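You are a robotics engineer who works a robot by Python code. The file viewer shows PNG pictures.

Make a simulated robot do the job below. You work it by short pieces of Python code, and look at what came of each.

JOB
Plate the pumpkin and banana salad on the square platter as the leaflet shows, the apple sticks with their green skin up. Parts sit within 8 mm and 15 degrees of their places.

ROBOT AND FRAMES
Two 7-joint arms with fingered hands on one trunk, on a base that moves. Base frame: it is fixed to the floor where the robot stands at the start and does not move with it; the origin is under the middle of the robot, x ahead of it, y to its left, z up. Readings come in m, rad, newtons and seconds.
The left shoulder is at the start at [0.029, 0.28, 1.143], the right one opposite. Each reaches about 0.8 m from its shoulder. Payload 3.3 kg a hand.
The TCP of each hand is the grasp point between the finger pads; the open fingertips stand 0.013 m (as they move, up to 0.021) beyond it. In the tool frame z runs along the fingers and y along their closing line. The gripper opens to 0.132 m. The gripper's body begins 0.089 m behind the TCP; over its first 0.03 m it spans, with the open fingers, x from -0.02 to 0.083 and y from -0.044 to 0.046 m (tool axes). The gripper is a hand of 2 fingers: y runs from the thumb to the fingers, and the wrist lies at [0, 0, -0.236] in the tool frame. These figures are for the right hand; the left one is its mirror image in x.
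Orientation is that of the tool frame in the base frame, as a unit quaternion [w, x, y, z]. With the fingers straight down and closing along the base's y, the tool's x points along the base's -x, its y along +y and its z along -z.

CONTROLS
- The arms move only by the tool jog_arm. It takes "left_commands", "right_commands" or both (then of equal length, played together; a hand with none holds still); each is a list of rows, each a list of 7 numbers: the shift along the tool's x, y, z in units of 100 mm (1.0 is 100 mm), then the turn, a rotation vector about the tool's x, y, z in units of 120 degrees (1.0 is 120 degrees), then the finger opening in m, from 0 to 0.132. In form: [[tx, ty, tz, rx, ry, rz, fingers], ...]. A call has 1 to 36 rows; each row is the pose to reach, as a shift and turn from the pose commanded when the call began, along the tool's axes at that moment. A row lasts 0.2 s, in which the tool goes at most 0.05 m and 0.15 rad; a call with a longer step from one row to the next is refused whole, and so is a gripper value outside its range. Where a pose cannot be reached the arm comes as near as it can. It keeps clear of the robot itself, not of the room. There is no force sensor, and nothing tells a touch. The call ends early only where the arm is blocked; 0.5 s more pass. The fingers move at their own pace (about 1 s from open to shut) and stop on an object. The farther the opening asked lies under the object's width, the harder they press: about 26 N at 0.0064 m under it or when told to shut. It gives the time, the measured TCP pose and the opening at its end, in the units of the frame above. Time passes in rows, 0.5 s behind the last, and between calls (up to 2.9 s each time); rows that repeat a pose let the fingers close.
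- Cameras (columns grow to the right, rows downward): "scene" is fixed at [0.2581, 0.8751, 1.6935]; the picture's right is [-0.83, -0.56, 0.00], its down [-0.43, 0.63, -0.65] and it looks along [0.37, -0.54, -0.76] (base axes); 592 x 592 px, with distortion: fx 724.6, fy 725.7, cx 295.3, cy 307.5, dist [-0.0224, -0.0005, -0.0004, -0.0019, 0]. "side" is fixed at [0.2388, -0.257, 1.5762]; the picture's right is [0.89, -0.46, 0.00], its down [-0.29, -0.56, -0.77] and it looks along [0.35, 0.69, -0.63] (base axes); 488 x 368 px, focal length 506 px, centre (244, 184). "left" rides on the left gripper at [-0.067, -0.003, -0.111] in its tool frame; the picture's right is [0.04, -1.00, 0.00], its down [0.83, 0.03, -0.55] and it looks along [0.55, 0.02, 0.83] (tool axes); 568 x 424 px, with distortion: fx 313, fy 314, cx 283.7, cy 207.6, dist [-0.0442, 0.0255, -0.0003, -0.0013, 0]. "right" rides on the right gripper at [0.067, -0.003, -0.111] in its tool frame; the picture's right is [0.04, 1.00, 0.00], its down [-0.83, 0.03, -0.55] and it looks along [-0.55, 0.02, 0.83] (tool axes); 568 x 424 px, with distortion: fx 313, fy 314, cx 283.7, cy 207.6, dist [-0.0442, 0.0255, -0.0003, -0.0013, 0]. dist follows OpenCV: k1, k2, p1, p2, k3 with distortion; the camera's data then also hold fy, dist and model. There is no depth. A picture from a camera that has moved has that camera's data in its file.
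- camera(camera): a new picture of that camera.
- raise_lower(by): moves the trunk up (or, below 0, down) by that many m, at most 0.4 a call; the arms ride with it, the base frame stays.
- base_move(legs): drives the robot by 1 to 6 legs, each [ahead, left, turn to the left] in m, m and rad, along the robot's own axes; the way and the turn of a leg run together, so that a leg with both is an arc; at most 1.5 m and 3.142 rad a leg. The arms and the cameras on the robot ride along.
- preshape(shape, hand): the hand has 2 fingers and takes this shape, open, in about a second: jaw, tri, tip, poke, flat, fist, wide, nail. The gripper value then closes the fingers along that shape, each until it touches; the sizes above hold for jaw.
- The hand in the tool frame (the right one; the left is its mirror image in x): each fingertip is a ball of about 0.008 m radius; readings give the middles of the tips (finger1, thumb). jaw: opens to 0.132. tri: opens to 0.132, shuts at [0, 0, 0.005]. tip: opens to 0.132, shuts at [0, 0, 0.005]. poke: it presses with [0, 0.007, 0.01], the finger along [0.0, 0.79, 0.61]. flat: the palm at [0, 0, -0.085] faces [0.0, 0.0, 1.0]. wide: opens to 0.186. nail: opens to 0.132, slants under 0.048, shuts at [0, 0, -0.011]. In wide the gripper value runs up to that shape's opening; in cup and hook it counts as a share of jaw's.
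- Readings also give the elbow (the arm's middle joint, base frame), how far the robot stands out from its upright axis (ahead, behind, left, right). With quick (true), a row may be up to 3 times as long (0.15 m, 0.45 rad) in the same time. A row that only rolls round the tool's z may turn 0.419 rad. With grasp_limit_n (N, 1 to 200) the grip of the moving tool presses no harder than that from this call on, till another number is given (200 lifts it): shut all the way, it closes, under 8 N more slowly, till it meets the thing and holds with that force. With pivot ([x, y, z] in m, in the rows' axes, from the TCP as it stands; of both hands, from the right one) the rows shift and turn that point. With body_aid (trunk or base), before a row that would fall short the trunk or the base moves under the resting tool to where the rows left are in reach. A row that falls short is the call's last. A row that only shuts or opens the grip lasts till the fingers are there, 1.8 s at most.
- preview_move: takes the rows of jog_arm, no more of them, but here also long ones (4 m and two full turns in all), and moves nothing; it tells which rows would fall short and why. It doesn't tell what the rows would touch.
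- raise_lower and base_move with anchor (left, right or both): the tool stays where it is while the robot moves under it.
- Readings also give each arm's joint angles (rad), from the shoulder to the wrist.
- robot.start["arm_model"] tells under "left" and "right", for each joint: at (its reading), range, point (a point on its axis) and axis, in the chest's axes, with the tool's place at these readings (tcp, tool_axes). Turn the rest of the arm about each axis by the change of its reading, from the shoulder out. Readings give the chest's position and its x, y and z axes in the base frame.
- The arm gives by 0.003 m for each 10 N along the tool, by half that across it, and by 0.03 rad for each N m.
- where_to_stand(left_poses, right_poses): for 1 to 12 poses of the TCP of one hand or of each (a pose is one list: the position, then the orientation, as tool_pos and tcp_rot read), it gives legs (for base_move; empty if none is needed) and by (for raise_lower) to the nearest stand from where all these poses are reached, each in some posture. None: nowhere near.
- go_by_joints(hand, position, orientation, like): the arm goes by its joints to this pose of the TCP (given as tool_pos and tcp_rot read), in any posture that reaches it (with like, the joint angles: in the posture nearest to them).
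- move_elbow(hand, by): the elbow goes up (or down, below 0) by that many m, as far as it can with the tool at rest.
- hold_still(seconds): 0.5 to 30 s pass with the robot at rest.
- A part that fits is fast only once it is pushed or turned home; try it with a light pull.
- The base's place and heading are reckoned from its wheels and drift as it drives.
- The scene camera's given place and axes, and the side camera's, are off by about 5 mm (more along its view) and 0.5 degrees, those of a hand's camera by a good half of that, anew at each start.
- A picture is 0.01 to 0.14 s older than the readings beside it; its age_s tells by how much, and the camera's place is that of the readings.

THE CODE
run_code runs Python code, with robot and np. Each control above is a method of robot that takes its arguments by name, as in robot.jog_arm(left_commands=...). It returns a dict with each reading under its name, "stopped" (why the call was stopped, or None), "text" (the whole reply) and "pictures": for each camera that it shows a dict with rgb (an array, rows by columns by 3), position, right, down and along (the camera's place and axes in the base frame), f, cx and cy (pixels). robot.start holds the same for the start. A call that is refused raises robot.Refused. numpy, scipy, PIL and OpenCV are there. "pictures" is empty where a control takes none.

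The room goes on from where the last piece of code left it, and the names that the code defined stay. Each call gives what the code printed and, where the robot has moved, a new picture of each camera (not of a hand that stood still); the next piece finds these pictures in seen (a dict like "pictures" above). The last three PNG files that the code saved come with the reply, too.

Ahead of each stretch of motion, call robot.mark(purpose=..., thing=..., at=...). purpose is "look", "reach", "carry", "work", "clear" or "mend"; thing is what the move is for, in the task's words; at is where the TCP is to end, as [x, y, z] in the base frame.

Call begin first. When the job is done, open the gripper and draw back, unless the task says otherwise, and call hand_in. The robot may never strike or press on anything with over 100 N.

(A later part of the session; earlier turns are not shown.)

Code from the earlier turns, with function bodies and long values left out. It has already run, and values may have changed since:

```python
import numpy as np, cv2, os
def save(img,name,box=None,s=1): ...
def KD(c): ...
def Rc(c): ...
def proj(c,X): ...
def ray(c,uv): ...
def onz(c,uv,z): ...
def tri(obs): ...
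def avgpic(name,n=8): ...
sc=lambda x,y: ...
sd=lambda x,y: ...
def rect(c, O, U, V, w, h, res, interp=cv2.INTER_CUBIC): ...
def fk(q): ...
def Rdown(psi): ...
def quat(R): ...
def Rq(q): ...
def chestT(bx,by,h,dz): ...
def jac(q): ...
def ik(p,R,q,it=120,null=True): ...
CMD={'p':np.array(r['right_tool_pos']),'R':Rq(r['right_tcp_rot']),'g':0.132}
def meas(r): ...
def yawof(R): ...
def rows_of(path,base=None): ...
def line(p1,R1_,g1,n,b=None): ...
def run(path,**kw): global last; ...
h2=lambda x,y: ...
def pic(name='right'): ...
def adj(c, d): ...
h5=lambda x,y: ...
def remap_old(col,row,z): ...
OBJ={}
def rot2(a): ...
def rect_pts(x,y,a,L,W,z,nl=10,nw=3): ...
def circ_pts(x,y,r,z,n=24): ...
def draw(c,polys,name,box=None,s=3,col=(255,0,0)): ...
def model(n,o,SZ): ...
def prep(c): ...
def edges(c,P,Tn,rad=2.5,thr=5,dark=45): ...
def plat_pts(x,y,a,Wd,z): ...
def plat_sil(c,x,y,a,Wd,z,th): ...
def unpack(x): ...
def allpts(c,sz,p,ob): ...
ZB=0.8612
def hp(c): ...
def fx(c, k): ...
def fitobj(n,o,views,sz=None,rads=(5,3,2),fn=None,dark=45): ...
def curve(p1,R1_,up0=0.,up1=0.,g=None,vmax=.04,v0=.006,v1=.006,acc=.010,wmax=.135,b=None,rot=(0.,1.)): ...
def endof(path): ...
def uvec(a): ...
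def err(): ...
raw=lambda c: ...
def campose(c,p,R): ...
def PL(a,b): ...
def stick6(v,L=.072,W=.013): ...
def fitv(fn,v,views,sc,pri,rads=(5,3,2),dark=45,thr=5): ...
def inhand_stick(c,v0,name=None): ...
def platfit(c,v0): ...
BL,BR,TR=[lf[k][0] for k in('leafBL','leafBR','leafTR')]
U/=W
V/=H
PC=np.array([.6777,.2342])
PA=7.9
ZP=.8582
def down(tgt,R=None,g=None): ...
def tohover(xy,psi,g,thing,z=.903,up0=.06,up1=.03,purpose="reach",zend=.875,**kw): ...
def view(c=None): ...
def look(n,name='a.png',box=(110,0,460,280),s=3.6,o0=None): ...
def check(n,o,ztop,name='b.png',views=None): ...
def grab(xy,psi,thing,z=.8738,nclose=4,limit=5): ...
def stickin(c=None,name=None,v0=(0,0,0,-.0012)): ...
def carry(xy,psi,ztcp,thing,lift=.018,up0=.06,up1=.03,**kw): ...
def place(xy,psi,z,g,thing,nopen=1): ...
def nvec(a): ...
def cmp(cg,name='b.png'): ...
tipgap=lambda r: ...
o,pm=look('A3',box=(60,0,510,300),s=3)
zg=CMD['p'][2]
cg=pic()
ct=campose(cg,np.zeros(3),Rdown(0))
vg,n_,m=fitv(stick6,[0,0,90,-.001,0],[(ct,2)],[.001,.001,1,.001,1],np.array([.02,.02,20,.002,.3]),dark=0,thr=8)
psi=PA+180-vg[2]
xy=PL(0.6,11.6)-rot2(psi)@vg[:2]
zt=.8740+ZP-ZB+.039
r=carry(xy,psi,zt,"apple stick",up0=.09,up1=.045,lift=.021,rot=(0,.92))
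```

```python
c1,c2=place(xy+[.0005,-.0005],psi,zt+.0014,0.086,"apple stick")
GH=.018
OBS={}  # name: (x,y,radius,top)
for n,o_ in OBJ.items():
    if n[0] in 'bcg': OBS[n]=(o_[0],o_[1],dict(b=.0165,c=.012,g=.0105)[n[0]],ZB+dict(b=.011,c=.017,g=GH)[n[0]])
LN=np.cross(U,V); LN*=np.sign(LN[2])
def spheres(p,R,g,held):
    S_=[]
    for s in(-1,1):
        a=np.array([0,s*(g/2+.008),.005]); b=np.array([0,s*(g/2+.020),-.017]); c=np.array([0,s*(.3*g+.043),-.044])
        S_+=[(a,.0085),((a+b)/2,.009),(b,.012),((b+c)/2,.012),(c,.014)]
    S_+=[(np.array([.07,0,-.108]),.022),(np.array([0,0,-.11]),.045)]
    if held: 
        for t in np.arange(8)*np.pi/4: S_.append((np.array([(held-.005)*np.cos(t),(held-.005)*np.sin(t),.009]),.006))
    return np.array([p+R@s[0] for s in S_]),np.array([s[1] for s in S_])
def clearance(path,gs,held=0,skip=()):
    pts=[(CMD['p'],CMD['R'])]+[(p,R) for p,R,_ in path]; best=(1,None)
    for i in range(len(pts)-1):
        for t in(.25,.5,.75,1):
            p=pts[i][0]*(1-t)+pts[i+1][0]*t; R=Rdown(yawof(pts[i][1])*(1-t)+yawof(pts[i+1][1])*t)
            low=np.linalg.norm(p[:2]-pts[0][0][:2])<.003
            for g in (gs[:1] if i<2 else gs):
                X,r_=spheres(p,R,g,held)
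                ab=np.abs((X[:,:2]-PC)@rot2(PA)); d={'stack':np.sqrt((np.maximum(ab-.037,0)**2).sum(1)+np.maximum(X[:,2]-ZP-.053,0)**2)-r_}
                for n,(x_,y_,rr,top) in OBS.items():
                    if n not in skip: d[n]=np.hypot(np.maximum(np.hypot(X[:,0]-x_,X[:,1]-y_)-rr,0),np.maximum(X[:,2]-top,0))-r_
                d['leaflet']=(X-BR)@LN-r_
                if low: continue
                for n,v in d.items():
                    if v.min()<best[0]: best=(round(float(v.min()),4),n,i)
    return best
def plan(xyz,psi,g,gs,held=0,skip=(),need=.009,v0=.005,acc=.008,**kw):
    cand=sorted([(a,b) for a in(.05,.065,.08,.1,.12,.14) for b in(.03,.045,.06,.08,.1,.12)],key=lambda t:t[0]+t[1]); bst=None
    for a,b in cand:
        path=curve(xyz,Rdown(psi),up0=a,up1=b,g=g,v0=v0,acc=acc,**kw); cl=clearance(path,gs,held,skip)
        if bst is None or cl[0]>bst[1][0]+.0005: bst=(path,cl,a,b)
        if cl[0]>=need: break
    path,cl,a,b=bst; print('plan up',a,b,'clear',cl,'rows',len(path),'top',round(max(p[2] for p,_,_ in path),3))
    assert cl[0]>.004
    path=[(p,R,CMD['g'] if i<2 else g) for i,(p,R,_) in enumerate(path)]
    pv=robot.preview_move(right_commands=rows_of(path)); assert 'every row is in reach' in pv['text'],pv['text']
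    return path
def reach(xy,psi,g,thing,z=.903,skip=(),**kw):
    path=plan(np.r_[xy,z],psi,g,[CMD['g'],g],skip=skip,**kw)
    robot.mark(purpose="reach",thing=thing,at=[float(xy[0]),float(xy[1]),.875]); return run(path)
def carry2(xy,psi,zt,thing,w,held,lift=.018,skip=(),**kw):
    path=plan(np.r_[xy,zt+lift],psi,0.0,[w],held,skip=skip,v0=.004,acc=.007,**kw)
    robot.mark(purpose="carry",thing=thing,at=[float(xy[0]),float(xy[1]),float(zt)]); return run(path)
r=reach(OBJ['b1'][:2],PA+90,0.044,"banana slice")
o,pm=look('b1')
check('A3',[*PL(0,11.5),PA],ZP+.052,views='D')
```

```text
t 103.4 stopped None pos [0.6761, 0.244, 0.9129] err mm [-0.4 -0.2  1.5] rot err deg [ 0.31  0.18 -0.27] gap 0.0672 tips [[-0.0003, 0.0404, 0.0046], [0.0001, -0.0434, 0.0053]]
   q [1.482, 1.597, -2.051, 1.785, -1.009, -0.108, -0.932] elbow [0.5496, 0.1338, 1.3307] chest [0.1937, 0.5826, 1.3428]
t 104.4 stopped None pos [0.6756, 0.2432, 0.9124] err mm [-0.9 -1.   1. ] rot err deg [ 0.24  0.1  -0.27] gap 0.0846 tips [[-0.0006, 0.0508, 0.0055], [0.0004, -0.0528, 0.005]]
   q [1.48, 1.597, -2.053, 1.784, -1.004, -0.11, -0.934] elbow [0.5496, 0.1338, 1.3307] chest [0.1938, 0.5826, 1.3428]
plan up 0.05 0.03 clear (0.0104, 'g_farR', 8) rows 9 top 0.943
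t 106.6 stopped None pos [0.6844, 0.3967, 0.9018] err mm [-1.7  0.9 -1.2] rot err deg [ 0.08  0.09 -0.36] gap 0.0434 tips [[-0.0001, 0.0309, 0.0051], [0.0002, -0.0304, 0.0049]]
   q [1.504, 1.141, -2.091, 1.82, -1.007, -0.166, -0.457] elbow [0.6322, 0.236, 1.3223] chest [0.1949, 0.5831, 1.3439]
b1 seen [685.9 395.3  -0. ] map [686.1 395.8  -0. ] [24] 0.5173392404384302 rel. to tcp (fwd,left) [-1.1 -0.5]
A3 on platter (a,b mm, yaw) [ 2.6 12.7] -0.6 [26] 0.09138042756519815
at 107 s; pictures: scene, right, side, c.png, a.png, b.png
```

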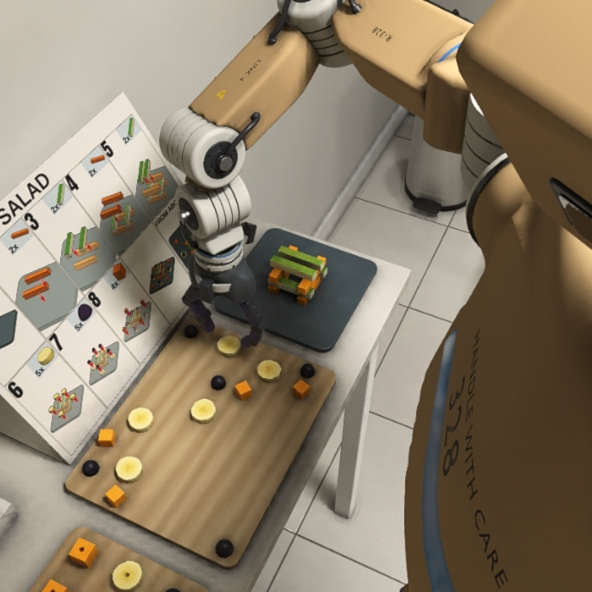

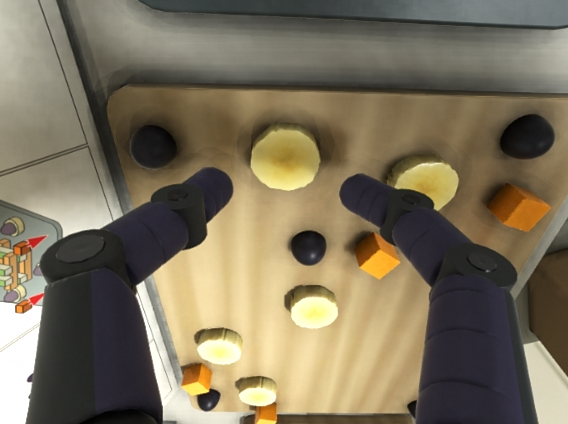

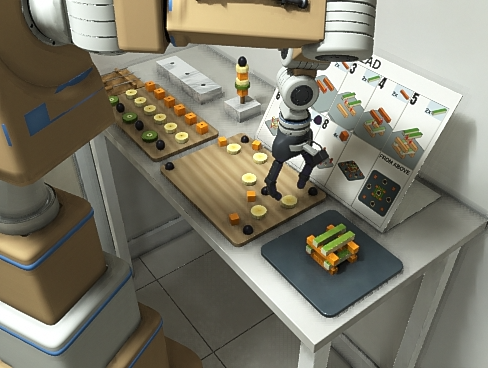

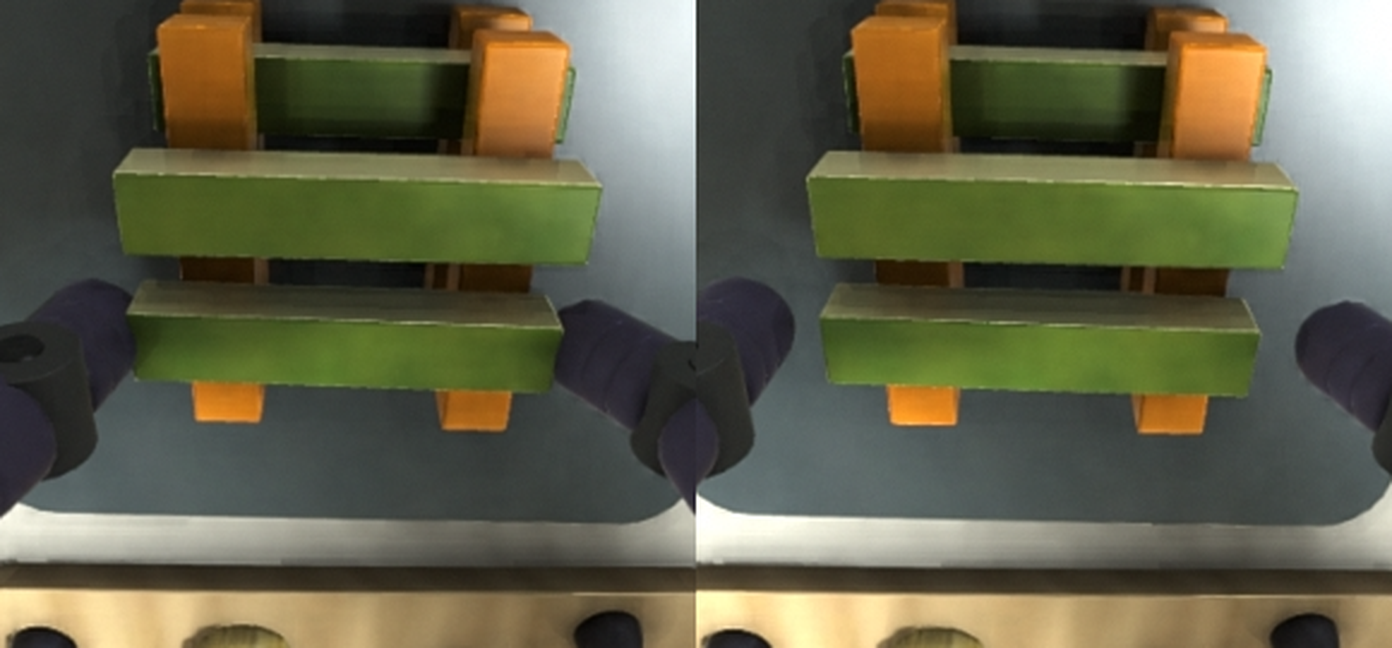

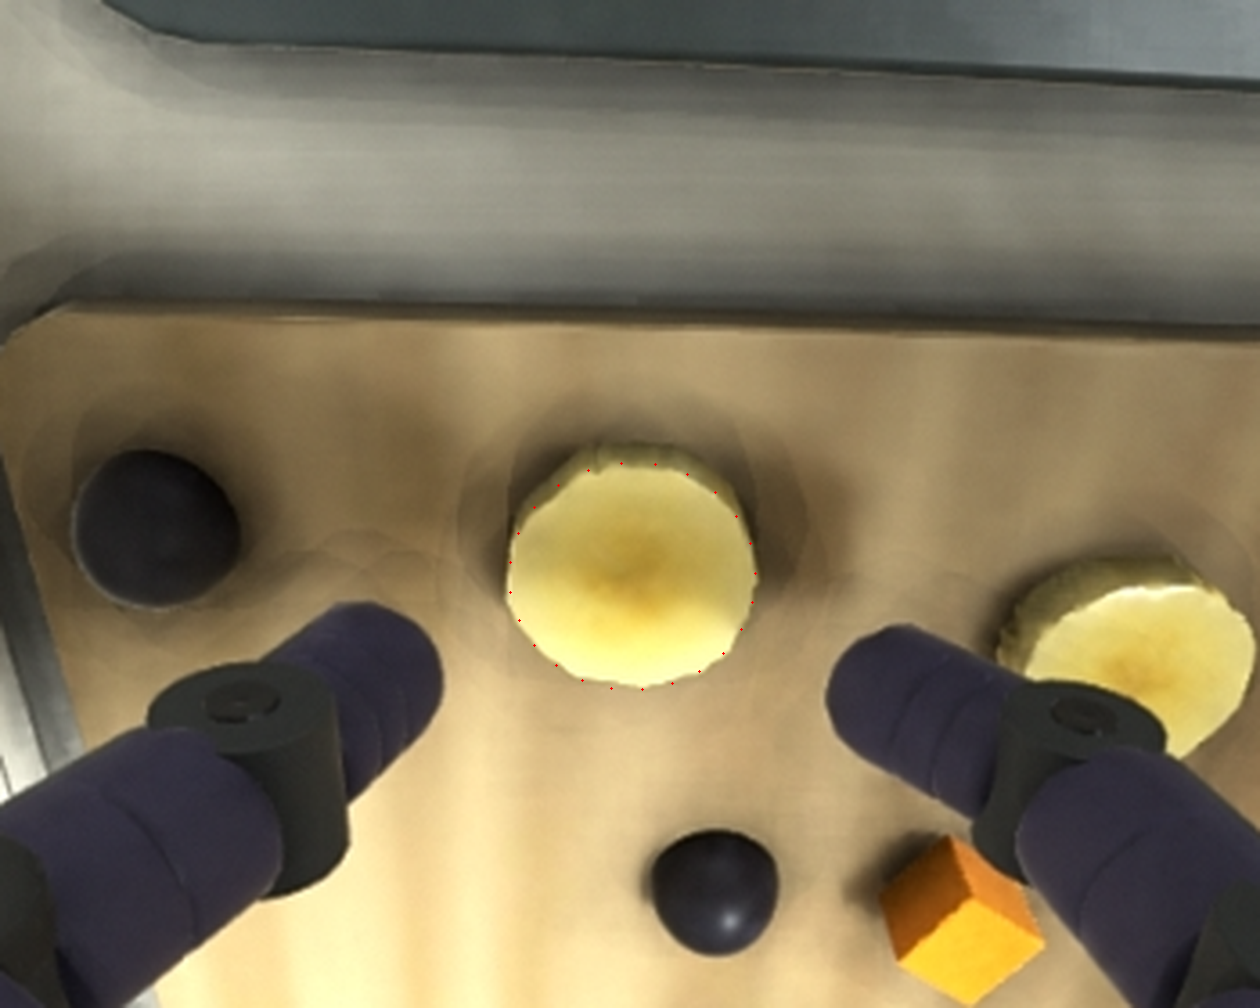

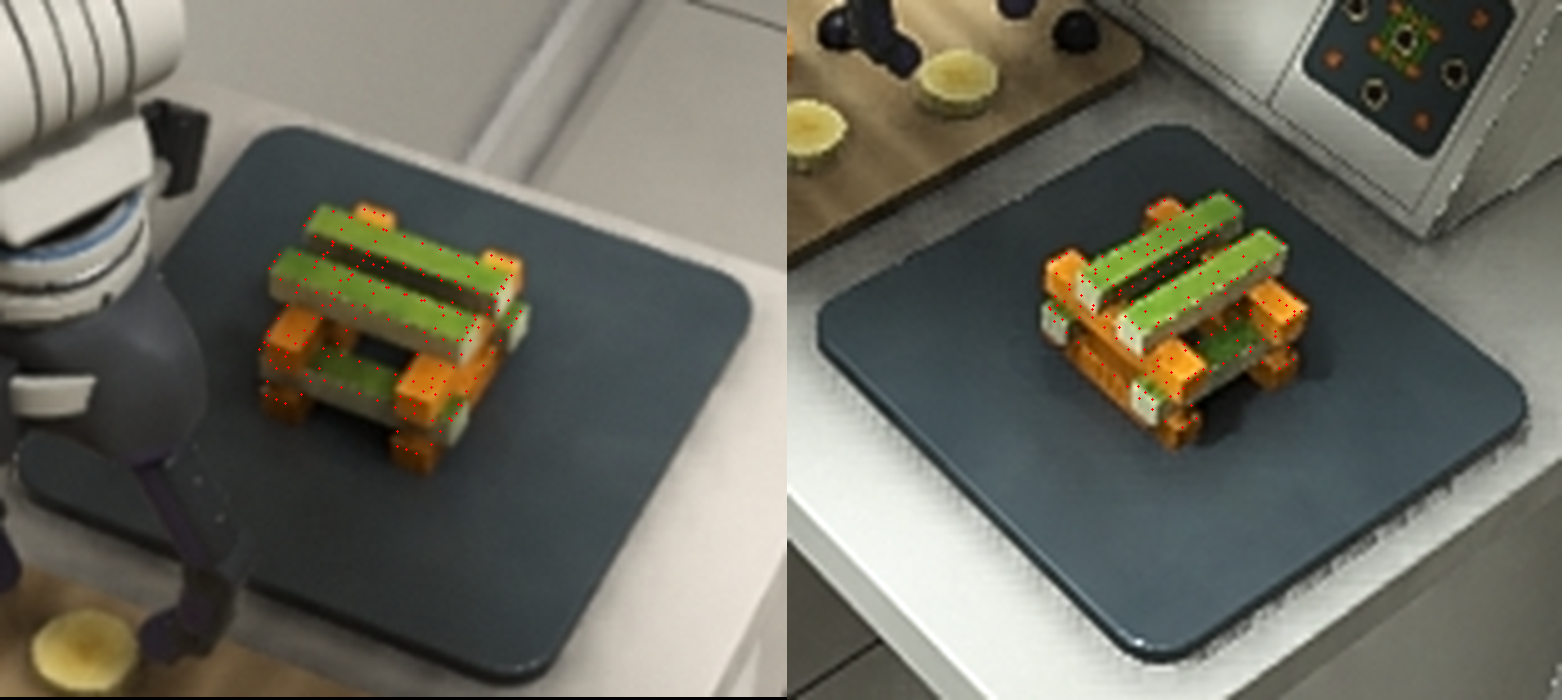

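```python
def banin(c,name='a.png',zt=-.0035):
    ct=campose(c,np.zeros(3),Rdown(0)); fn=lambda v:circ_pts(v[0],v[1],.0163,v[2],40)
    v,n_,m=fitv(fn,[0,0,zt],[(ct,2)],[.001,.001,.001],np.array([.02,.02,.0003]),dark=0,thr=8); print('in hand',v*1e3,n_,m)
    draw(ct,[fn(v)[0]],name,(170,110,400,270),5); return v
r=grab(o[:2]+[.0005,-.0005],PA+90,"banana slice",z=.8736,nclose=5); zg=CMD['p'][2]
cg=pic(); vg=banin(cg); print(tipgap(r))
```

```text
t 109.3 stopped None pos [0.6851, 0.3963, 0.8758] err mm [-1.3  1.5  2.2] rot err deg [ 0.16  0.01 -0.36] gap 0.03 tips [[-0.0003, 0.0229, 0.0052], [0.0002, -0.0209, 0.004]]
   q [1.419, 1.103, -2.1, 1.744, -0.916, -0.176, -0.496] elbow [0.6301, 0.2467, 1.3075] chest [0.1938, 0.5844, 1.3434]
in hand [-0.31   0.801 -4.097] [36] 0.63
0.0278
at 109 s; pictures: scene, right, side, a.png
```

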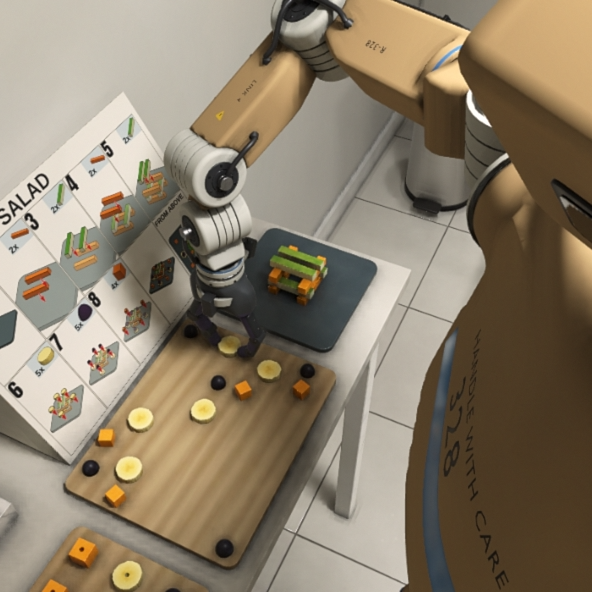

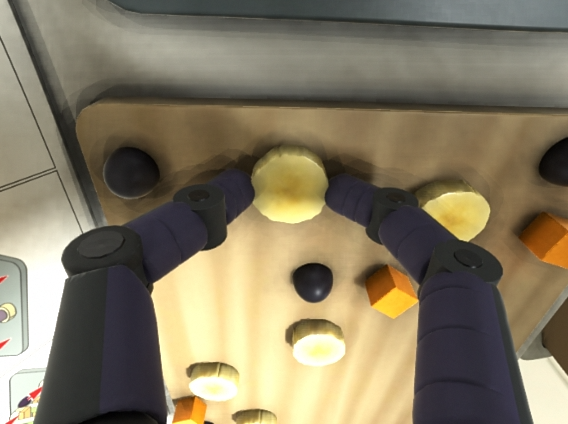

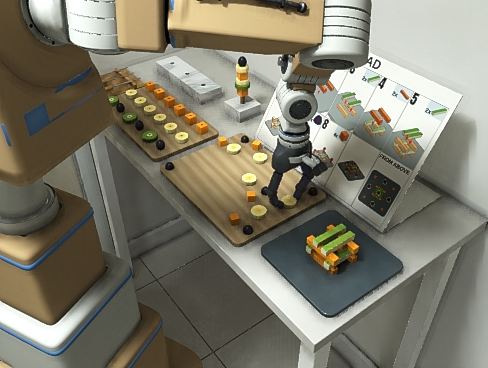

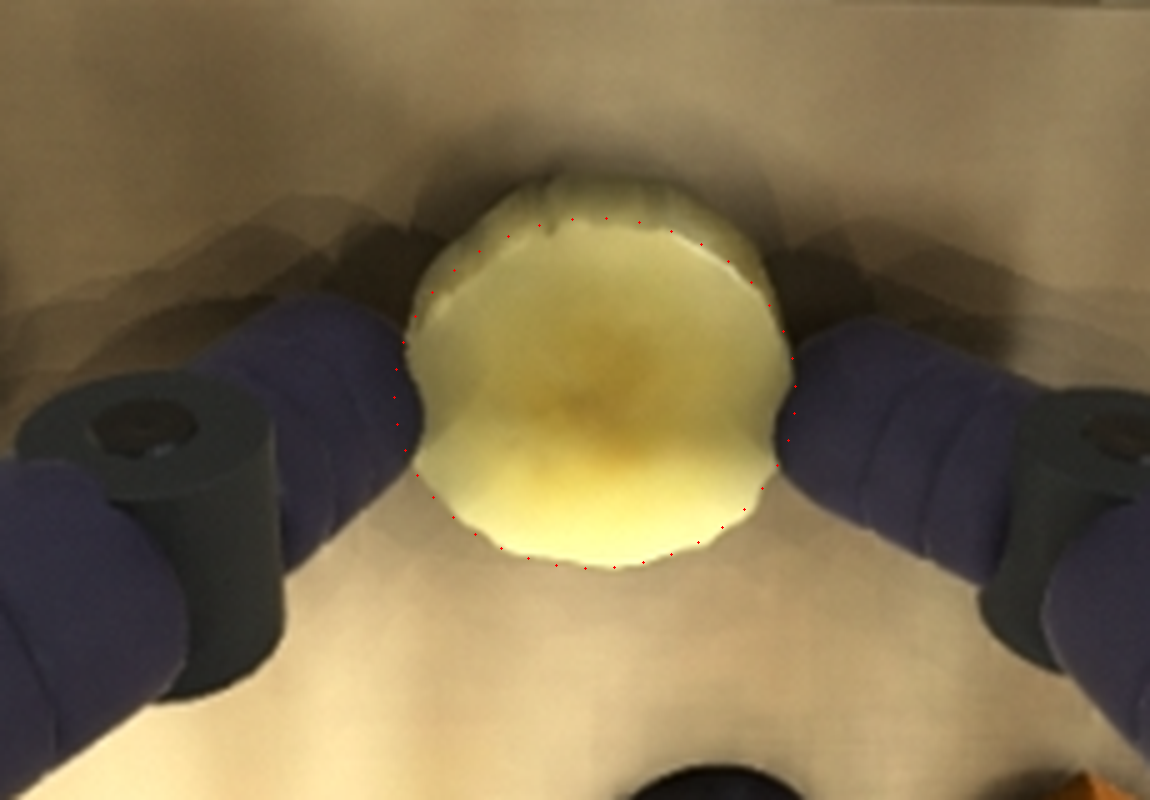

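```python
del OBS['b1']
psi=PA+90; xy=PL(0,72.3)-rot2(psi)@vg[:2]; zt=zg+ZP-ZB
r=carry2(xy,psi,zt,"banana slice",.03,.0165)
c=cmp(cg); v=banin(c); print(tipgap(r))
```

```text
plan up 0.05 0.03 clear (0.0181, 'stack', 7) rows 8 top 0.914
t 111.3 stopped None pos [0.668, 0.3056, 0.8876] err mm [-0.5 -0.6 -1. ] rot err deg [ 0.08  0.09 -0.36] gap 0.0264 tips [[0.0, 0.0225, 0.0049], [-0.0001, -0.0216, 0.0057]]
   q [1.438, 1.41, -2.115, 1.843, -0.913, -0.19, -0.723] elbow [0.5855, 0.1684, 1.3185] chest [0.1955, 0.5834, 1.3431]
in hand [ 0.6    1.031 -6.293] [37] 0.53
0.0281
at 111 s; pictures: scene, right, side, b.png, a.png
```

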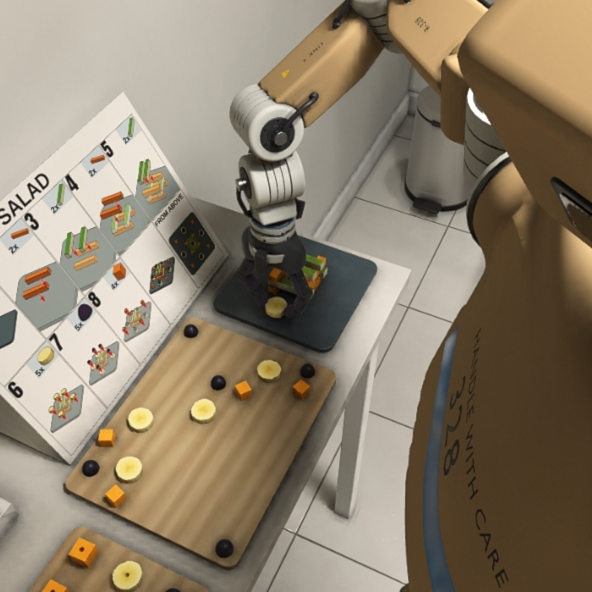

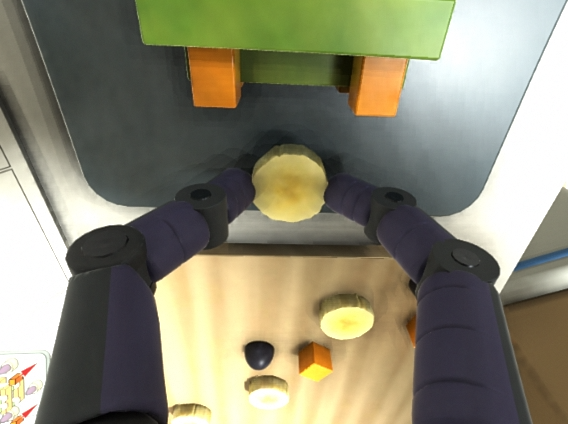

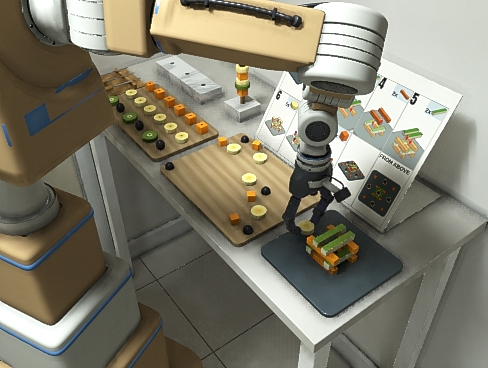

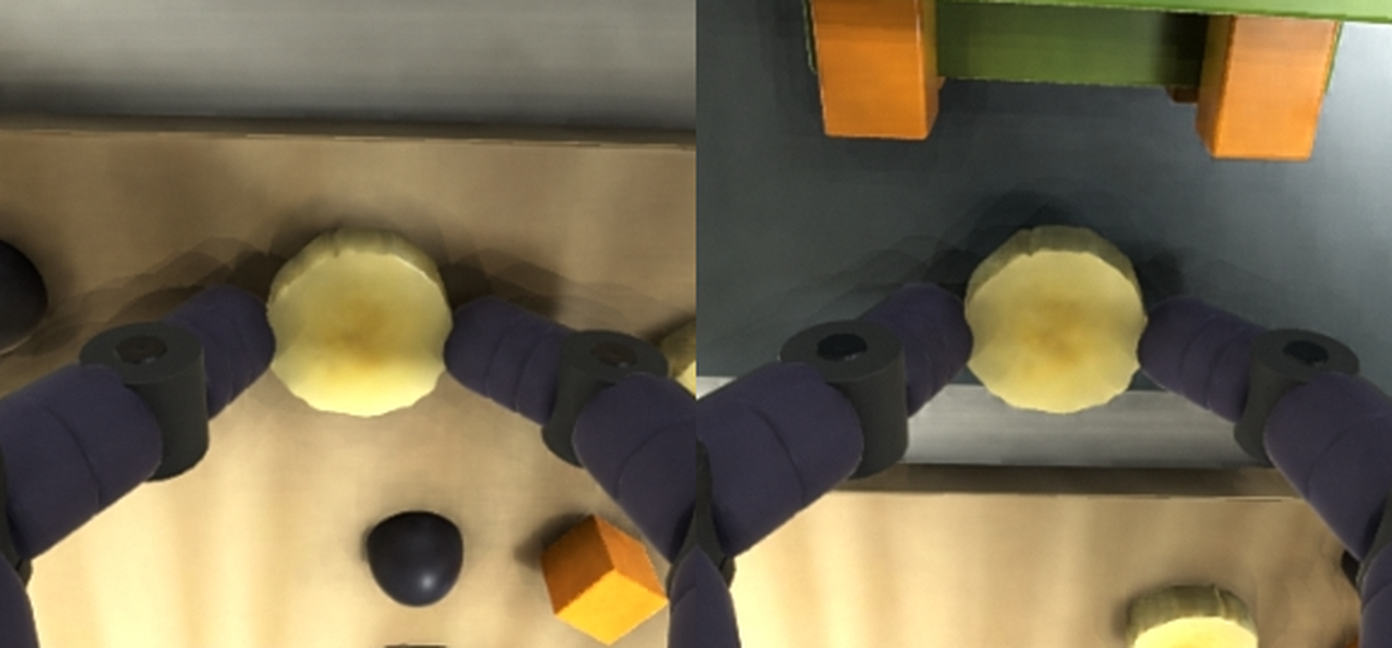

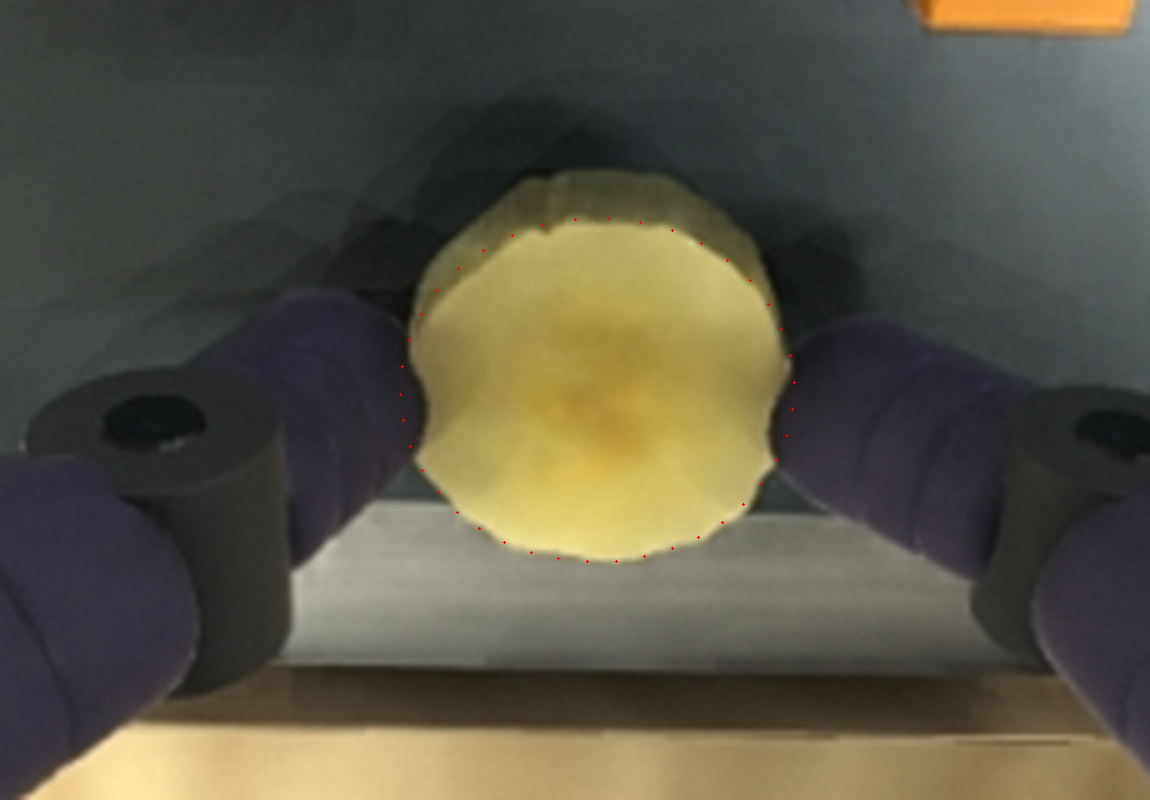

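```python
c1,c2=place(xy+[.0005,0],psi,zt+.0015,0.044,"banana slice")
OBS['bL']=(*PL(0,72.3),.0165,ZP+.011)
r=reach(OBJ['b3'][:2],PA+90,0.044,"banana slice",skip=('bL',))
o,pm=look('b3')
check('b1',[*PL(0,72.3),0],ZP+.011,views='D')
```

```text
t 112.4 stopped None pos [0.6685, 0.3065, 0.8738] err mm [-0.5  0.3  1.7] rot err deg [ 0.09 -0.08 -0.36] gap 0.0269 tips [[0.0, 0.0225, 0.0049], [-0.0001, -0.0216, 0.0057]]
   q [1.391, 1.377, -2.128, 1.803, -0.848, -0.192, -0.731] elbow [0.5911, 0.1773, 1.3132] chest [0.1944, 0.5836, 1.3419]
t 113.7 stopped None pos [0.6684, 0.3074, 0.8733] err mm [-0.6  1.2  1.2] rot err deg [ 0.16  0.01 -0.2 ] gap 0.0488 tips [[0.0, 0.0313, 0.004], [0.0002, -0.0327, 0.0037]]
   q [1.389, 1.375, -2.129, 1.801, -0.85, -0.188, -0.731] elbow [0.5905, 0.1767, 1.3154] chest [0.1948, 0.5836, 1.3418]
plan up 0.05 0.03 clear (0.0206, 'b3', 9) rows 10 top 0.923
t 116.6 stopped None pos [0.6465, 0.5015, 0.9039] err mm [-1.1  0.4  0.9] rot err deg [ 0.16  0.01 -0.36] gap 0.0437 tips [[-0.0003, 0.0297, 0.0049], [-0.0004, -0.0306, 0.0041]]
   q [1.468, 0.827, -2.009, 1.857, -1.087, -0.211, -0.103] elbow [0.6557, 0.3241, 1.3064] chest [0.1949, 0.5843, 1.3414]
b3 seen [647.5 500.5   0. ] map [647.6 501.1   0. ] [24] 0.2148308492008526 rel. to tcp (fwd,left) [-0.8 -0.3]
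b1 on platter (a,b mm, yaw) [ 2.8 73.8] -7.9 [23] 0.19520771140792087
at 117 s; pictures: scene, right, side, c.png, a.png, b.png
```

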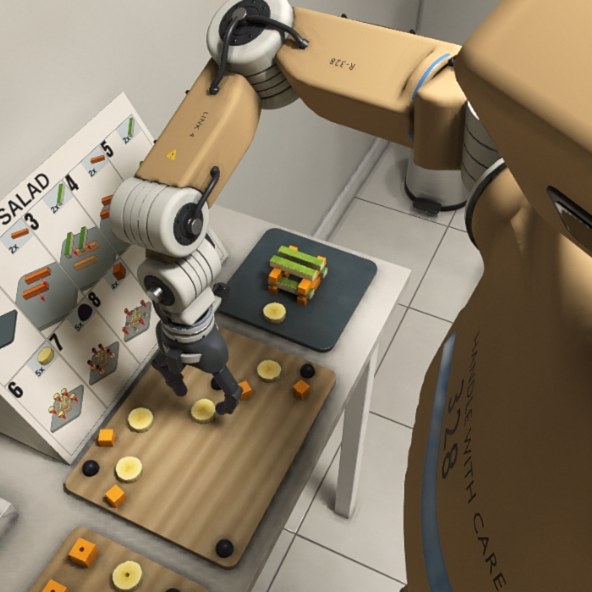

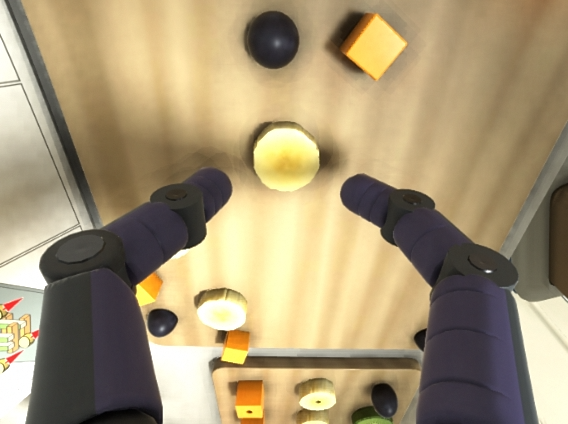

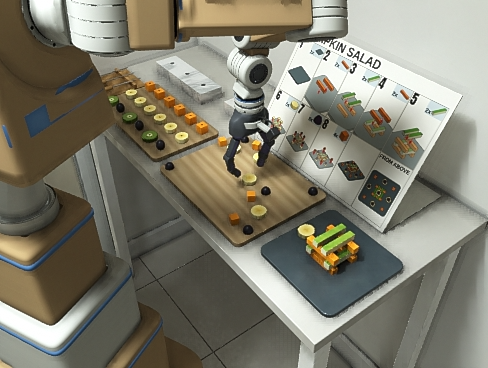

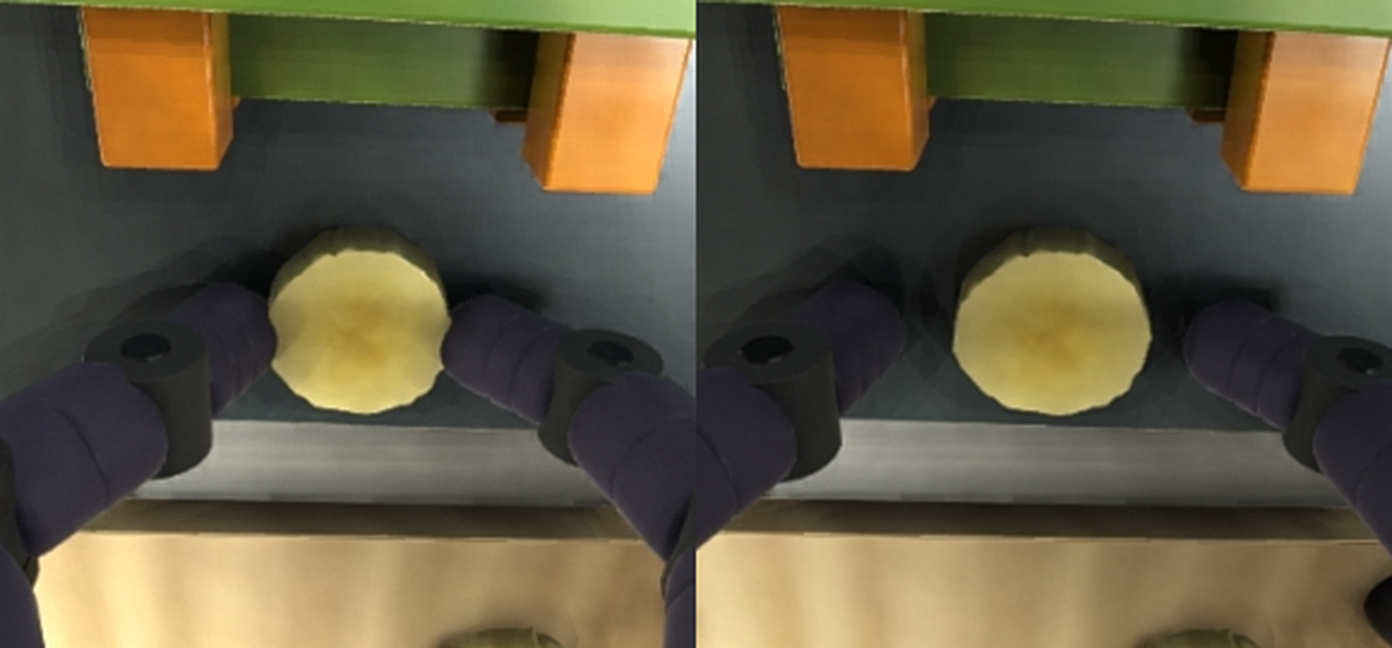

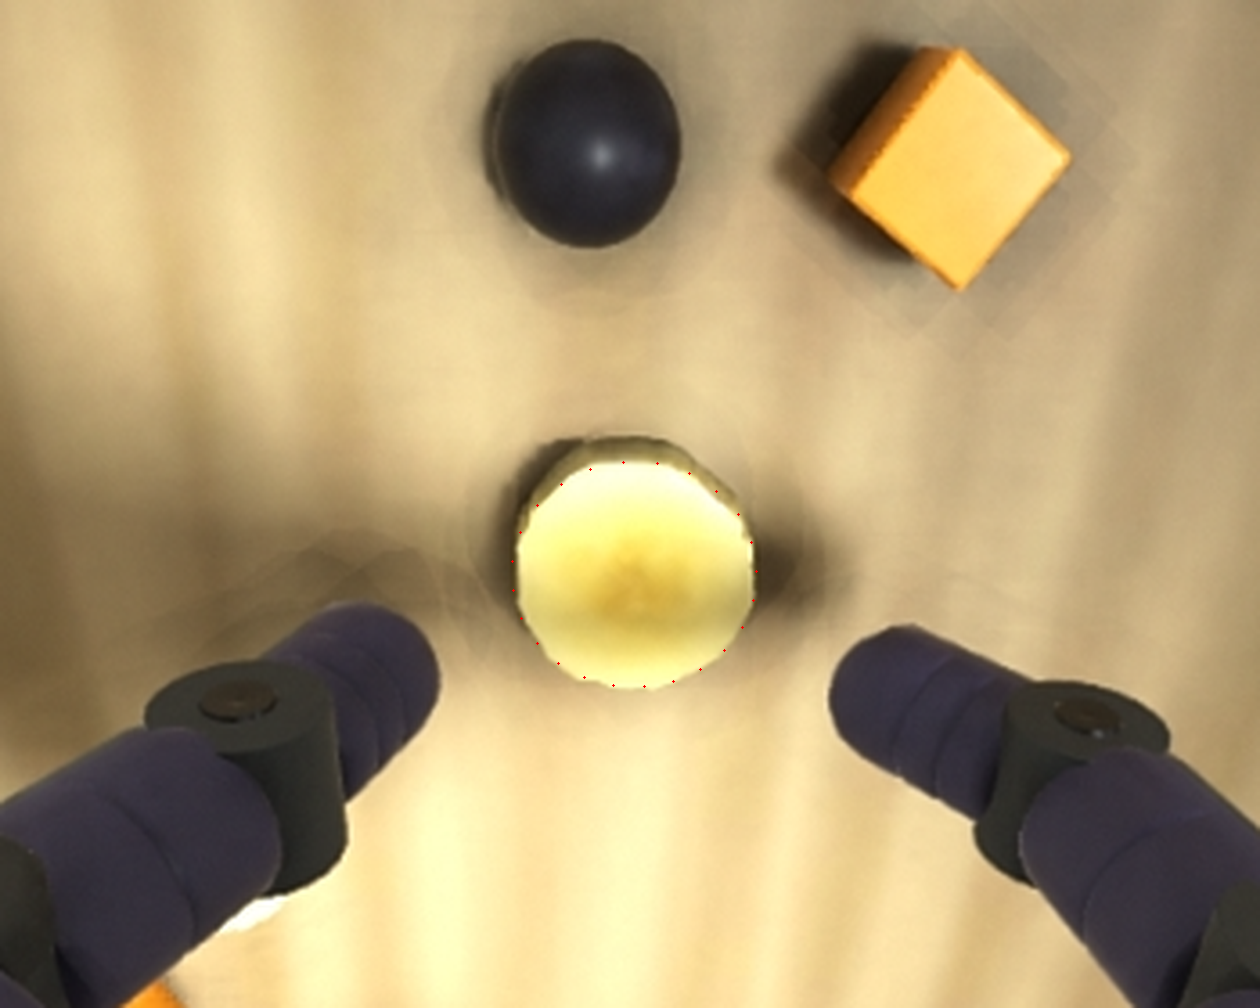

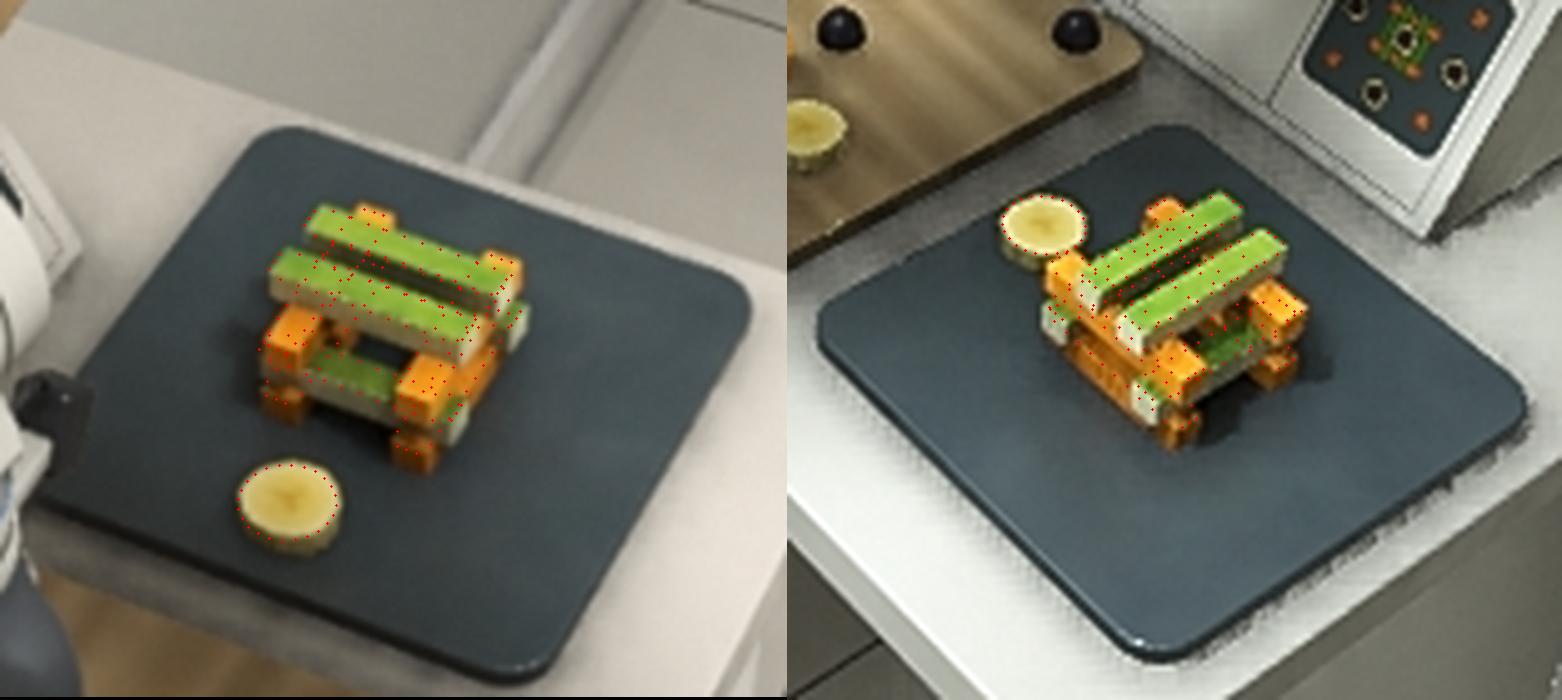

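```python
def do_banana(n,o,psi_g,ab,psi_p,dz=0,need=.013,**kw):
    global cg,vg,xy,zt,psi
    r=grab(o[:2]+[.0005,-.0007],psi_g,"banana slice",z=.8734,nclose=5); zg=CMD['p'][2]
    cg=pic(); vg=banin(cg); print('tipgap',tipgap(r))
    assert .025<tipgap(r)<.0335 and abs(vg[0])<.003
    OBS.pop(n,None)
    psi=psi_p; xy=PL(*ab)-rot2(psi)@vg[:2]*.5; zt=zg+ZP-ZB+dz+.0015
    r=carry2(xy,psi,zt,"banana slice",.03,.0165,need=need,**kw)
    c=cmp(cg); print('tipgap',tipgap(r))
do_banana('b3',o,PA+90,(0,-72.3),PA+90)
```

```text
t 119.2 stopped None pos [0.6471, 0.5004, 0.876] err mm [-0.9  0.6  2.6] rot err deg [ 0.26 -0.23 -0.2 ] gap 0.031 tips [[0.0001, 0.0232, 0.005], [-0.0004, -0.0226, 0.0046]]
   q [1.393, 0.805, -2.021, 1.778, -1.016, -0.241, -0.161] elbow [0.6532, 0.328, 1.2917] chest [0.1936, 0.5844, 1.34]
in hand [ 1.026  0.695 -3.843] [37] 0.83
tipgap 0.029799999999999993
plan up 0.065 0.12 clear (0.0155, 'stack', 13) rows 16 top 0.967
t 123.0 stopped None pos [0.687, 0.1609, 0.889] err mm [-1.1 -1.2 -0.9] rot err deg [ 0.16  0.01 -0.36] gap 0.0291 tips [[0.0001, 0.0232, 0.005], [0.0005, -0.0212, 0.0043]]
   q [1.487, 1.646, -2.19, 1.51, -0.864, 0.047, -1.218] elbow [0.5326, 0.1262, 1.3228] chest [0.1946, 0.5829, 1.3407]
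tipgap 0.028399999999999995
at 123 s; pictures: scene, right, side, a.png, b.png
```

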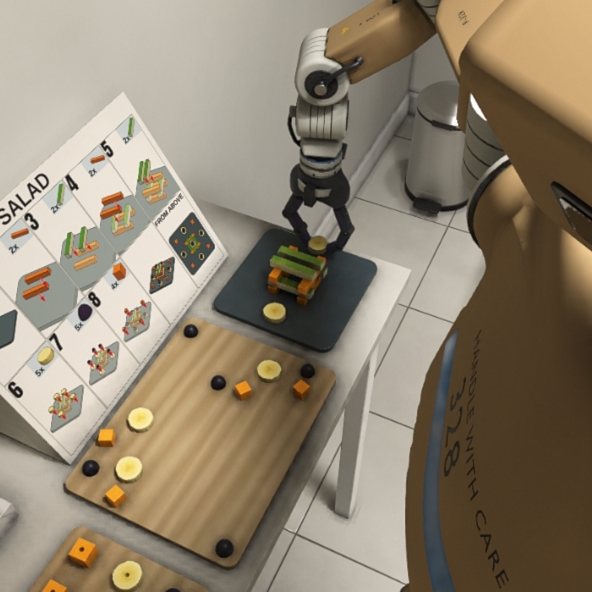

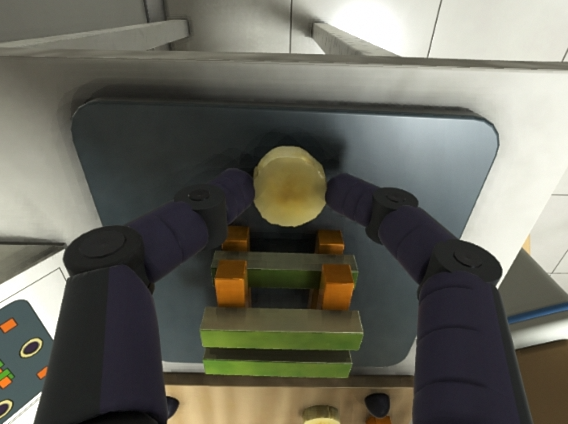

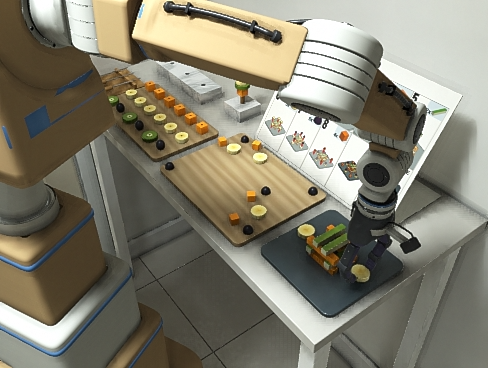

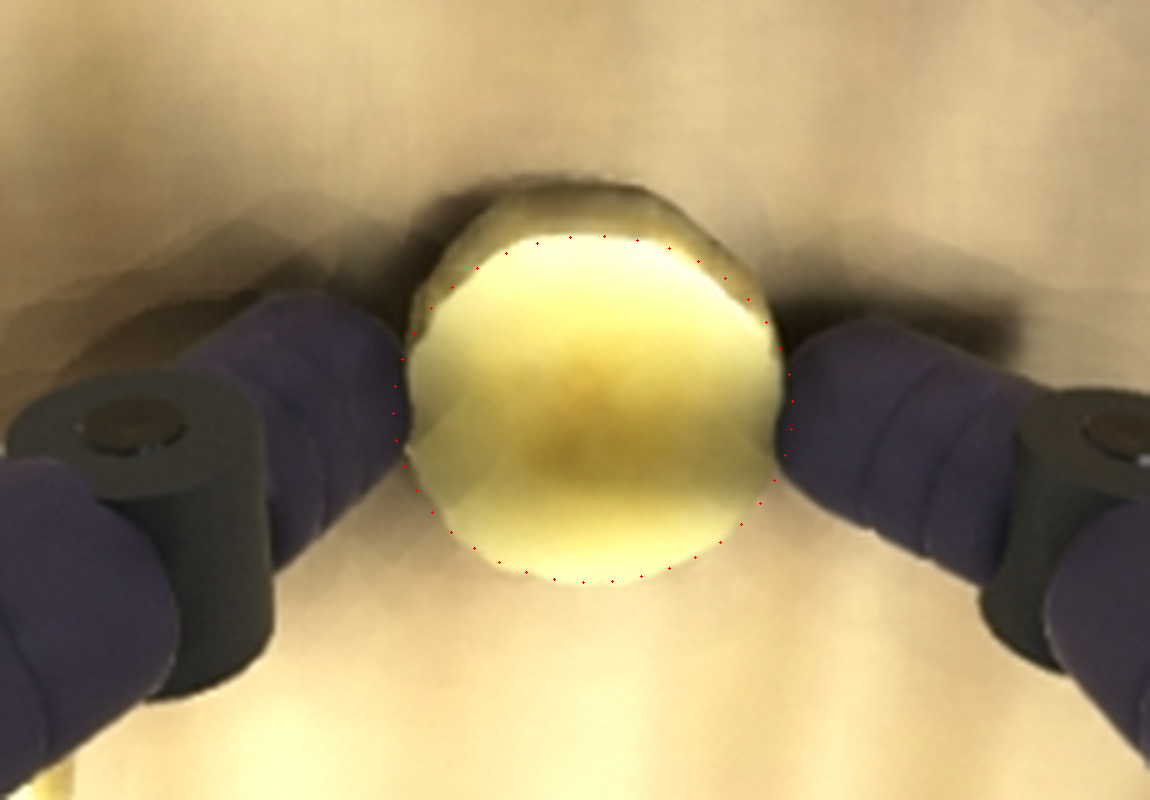

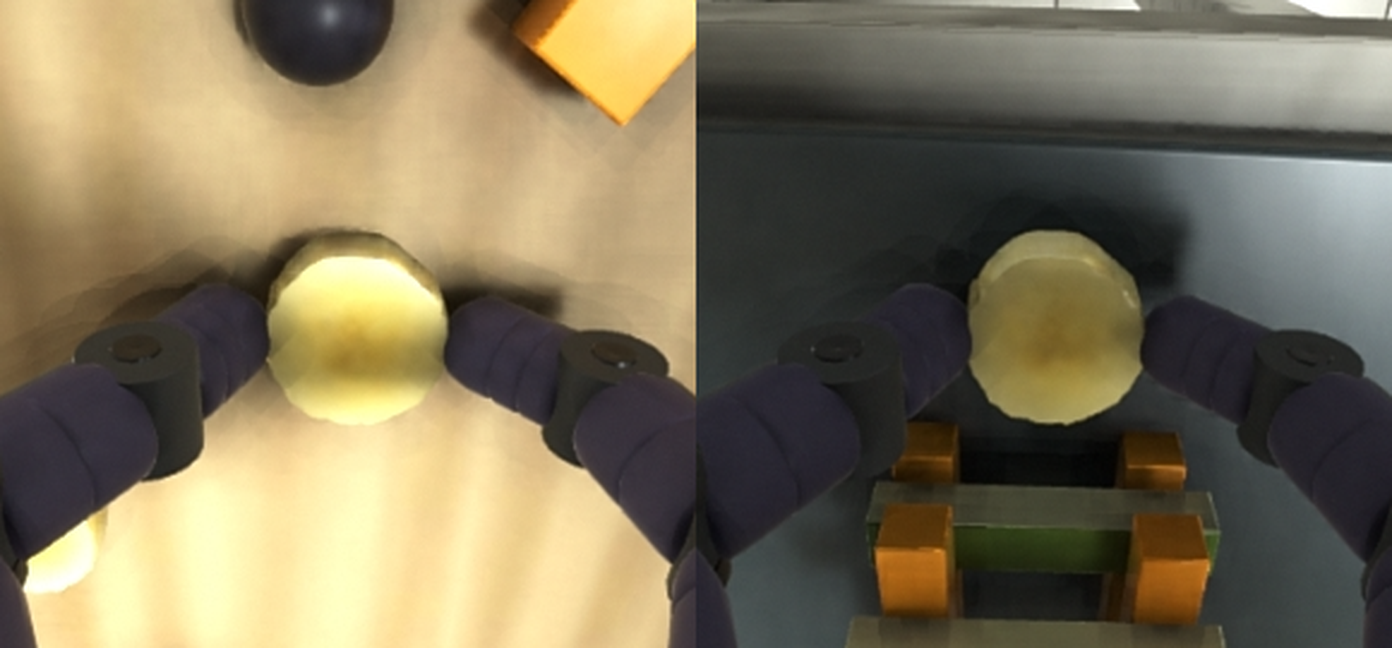

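```python
c1,c2=place(xy,psi,zt,0.044,"banana slice")
OBS['bR']=(*PL(0,-72.3),.0165,ZP+.011)
r=reach(OBJ['b2'][:2],40,0.044,"banana slice",skip=('bR',),need=.013,z=.906)
o,pm=look('b2')
check('b3',[*PL(0,-72.3),0],ZP+.011,views='D')
```

```text
t 124.0 stopped None pos [0.6873, 0.1618, 0.8732] err mm [-0.8 -0.3  1.3] rot err deg [ 0.02 -0.32 -0.44] gap 0.03 tips [[0.0, 0.0217, 0.0037], [0.0005, -0.0212, 0.0043]]
   q [1.438, 1.6, -2.241, 1.48, -0.759, 0.068, -1.185] elbow [0.5442, 0.1324, 1.3248] chest [0.194, 0.5841, 1.3406]
t 125.3 stopped None pos [0.6867, 0.1624, 0.8748] err mm [-1.4  0.3  2.9] rot err deg [ 0.25 -0.06 -0.36] gap 0.0485 tips [[-0.0004, 0.0296, 0.0053], [0.0, -0.0334, 0.0047]]
   q [1.438, 1.597, -2.241, 1.477, -0.763, 0.073, -1.185] elbow [0.5454, 0.1334, 1.3226] chest [0.1941, 0.5844, 1.3405]
plan up 0.12 0.03 clear (0.0154, 'stack', 3) rows 13 top 0.955
t 128.5 stopped None pos [0.612, 0.3978, 0.9058] err mm [-1.8 -1.  -0.2] rot err deg [-0.25  0.03 -0.01] gap 0.0436 tips [[-0.0004, 0.0296, 0.0053], [0.0001, -0.0296, 0.0047]]
   q [1.372, 1.192, -1.988, 2.108, -1.072, -0.363, 0.745] elbow [0.6184, 0.2215, 1.3104] chest [0.1944, 0.5841, 1.3452]
b2 seen [614.5 398.9  -0. ] map [613.8 398.8  -0. ] [24] 0.3499302209780941 rel. to tcp (fwd,left) [ 1.6 -0.6]
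b3 on platter (a,b mm, yaw) [  1.4 -71.1] -7.9 [23] 0.14234901047533943
at 128 s; pictures: scene, right, side, c.png, a.png, b.png
```

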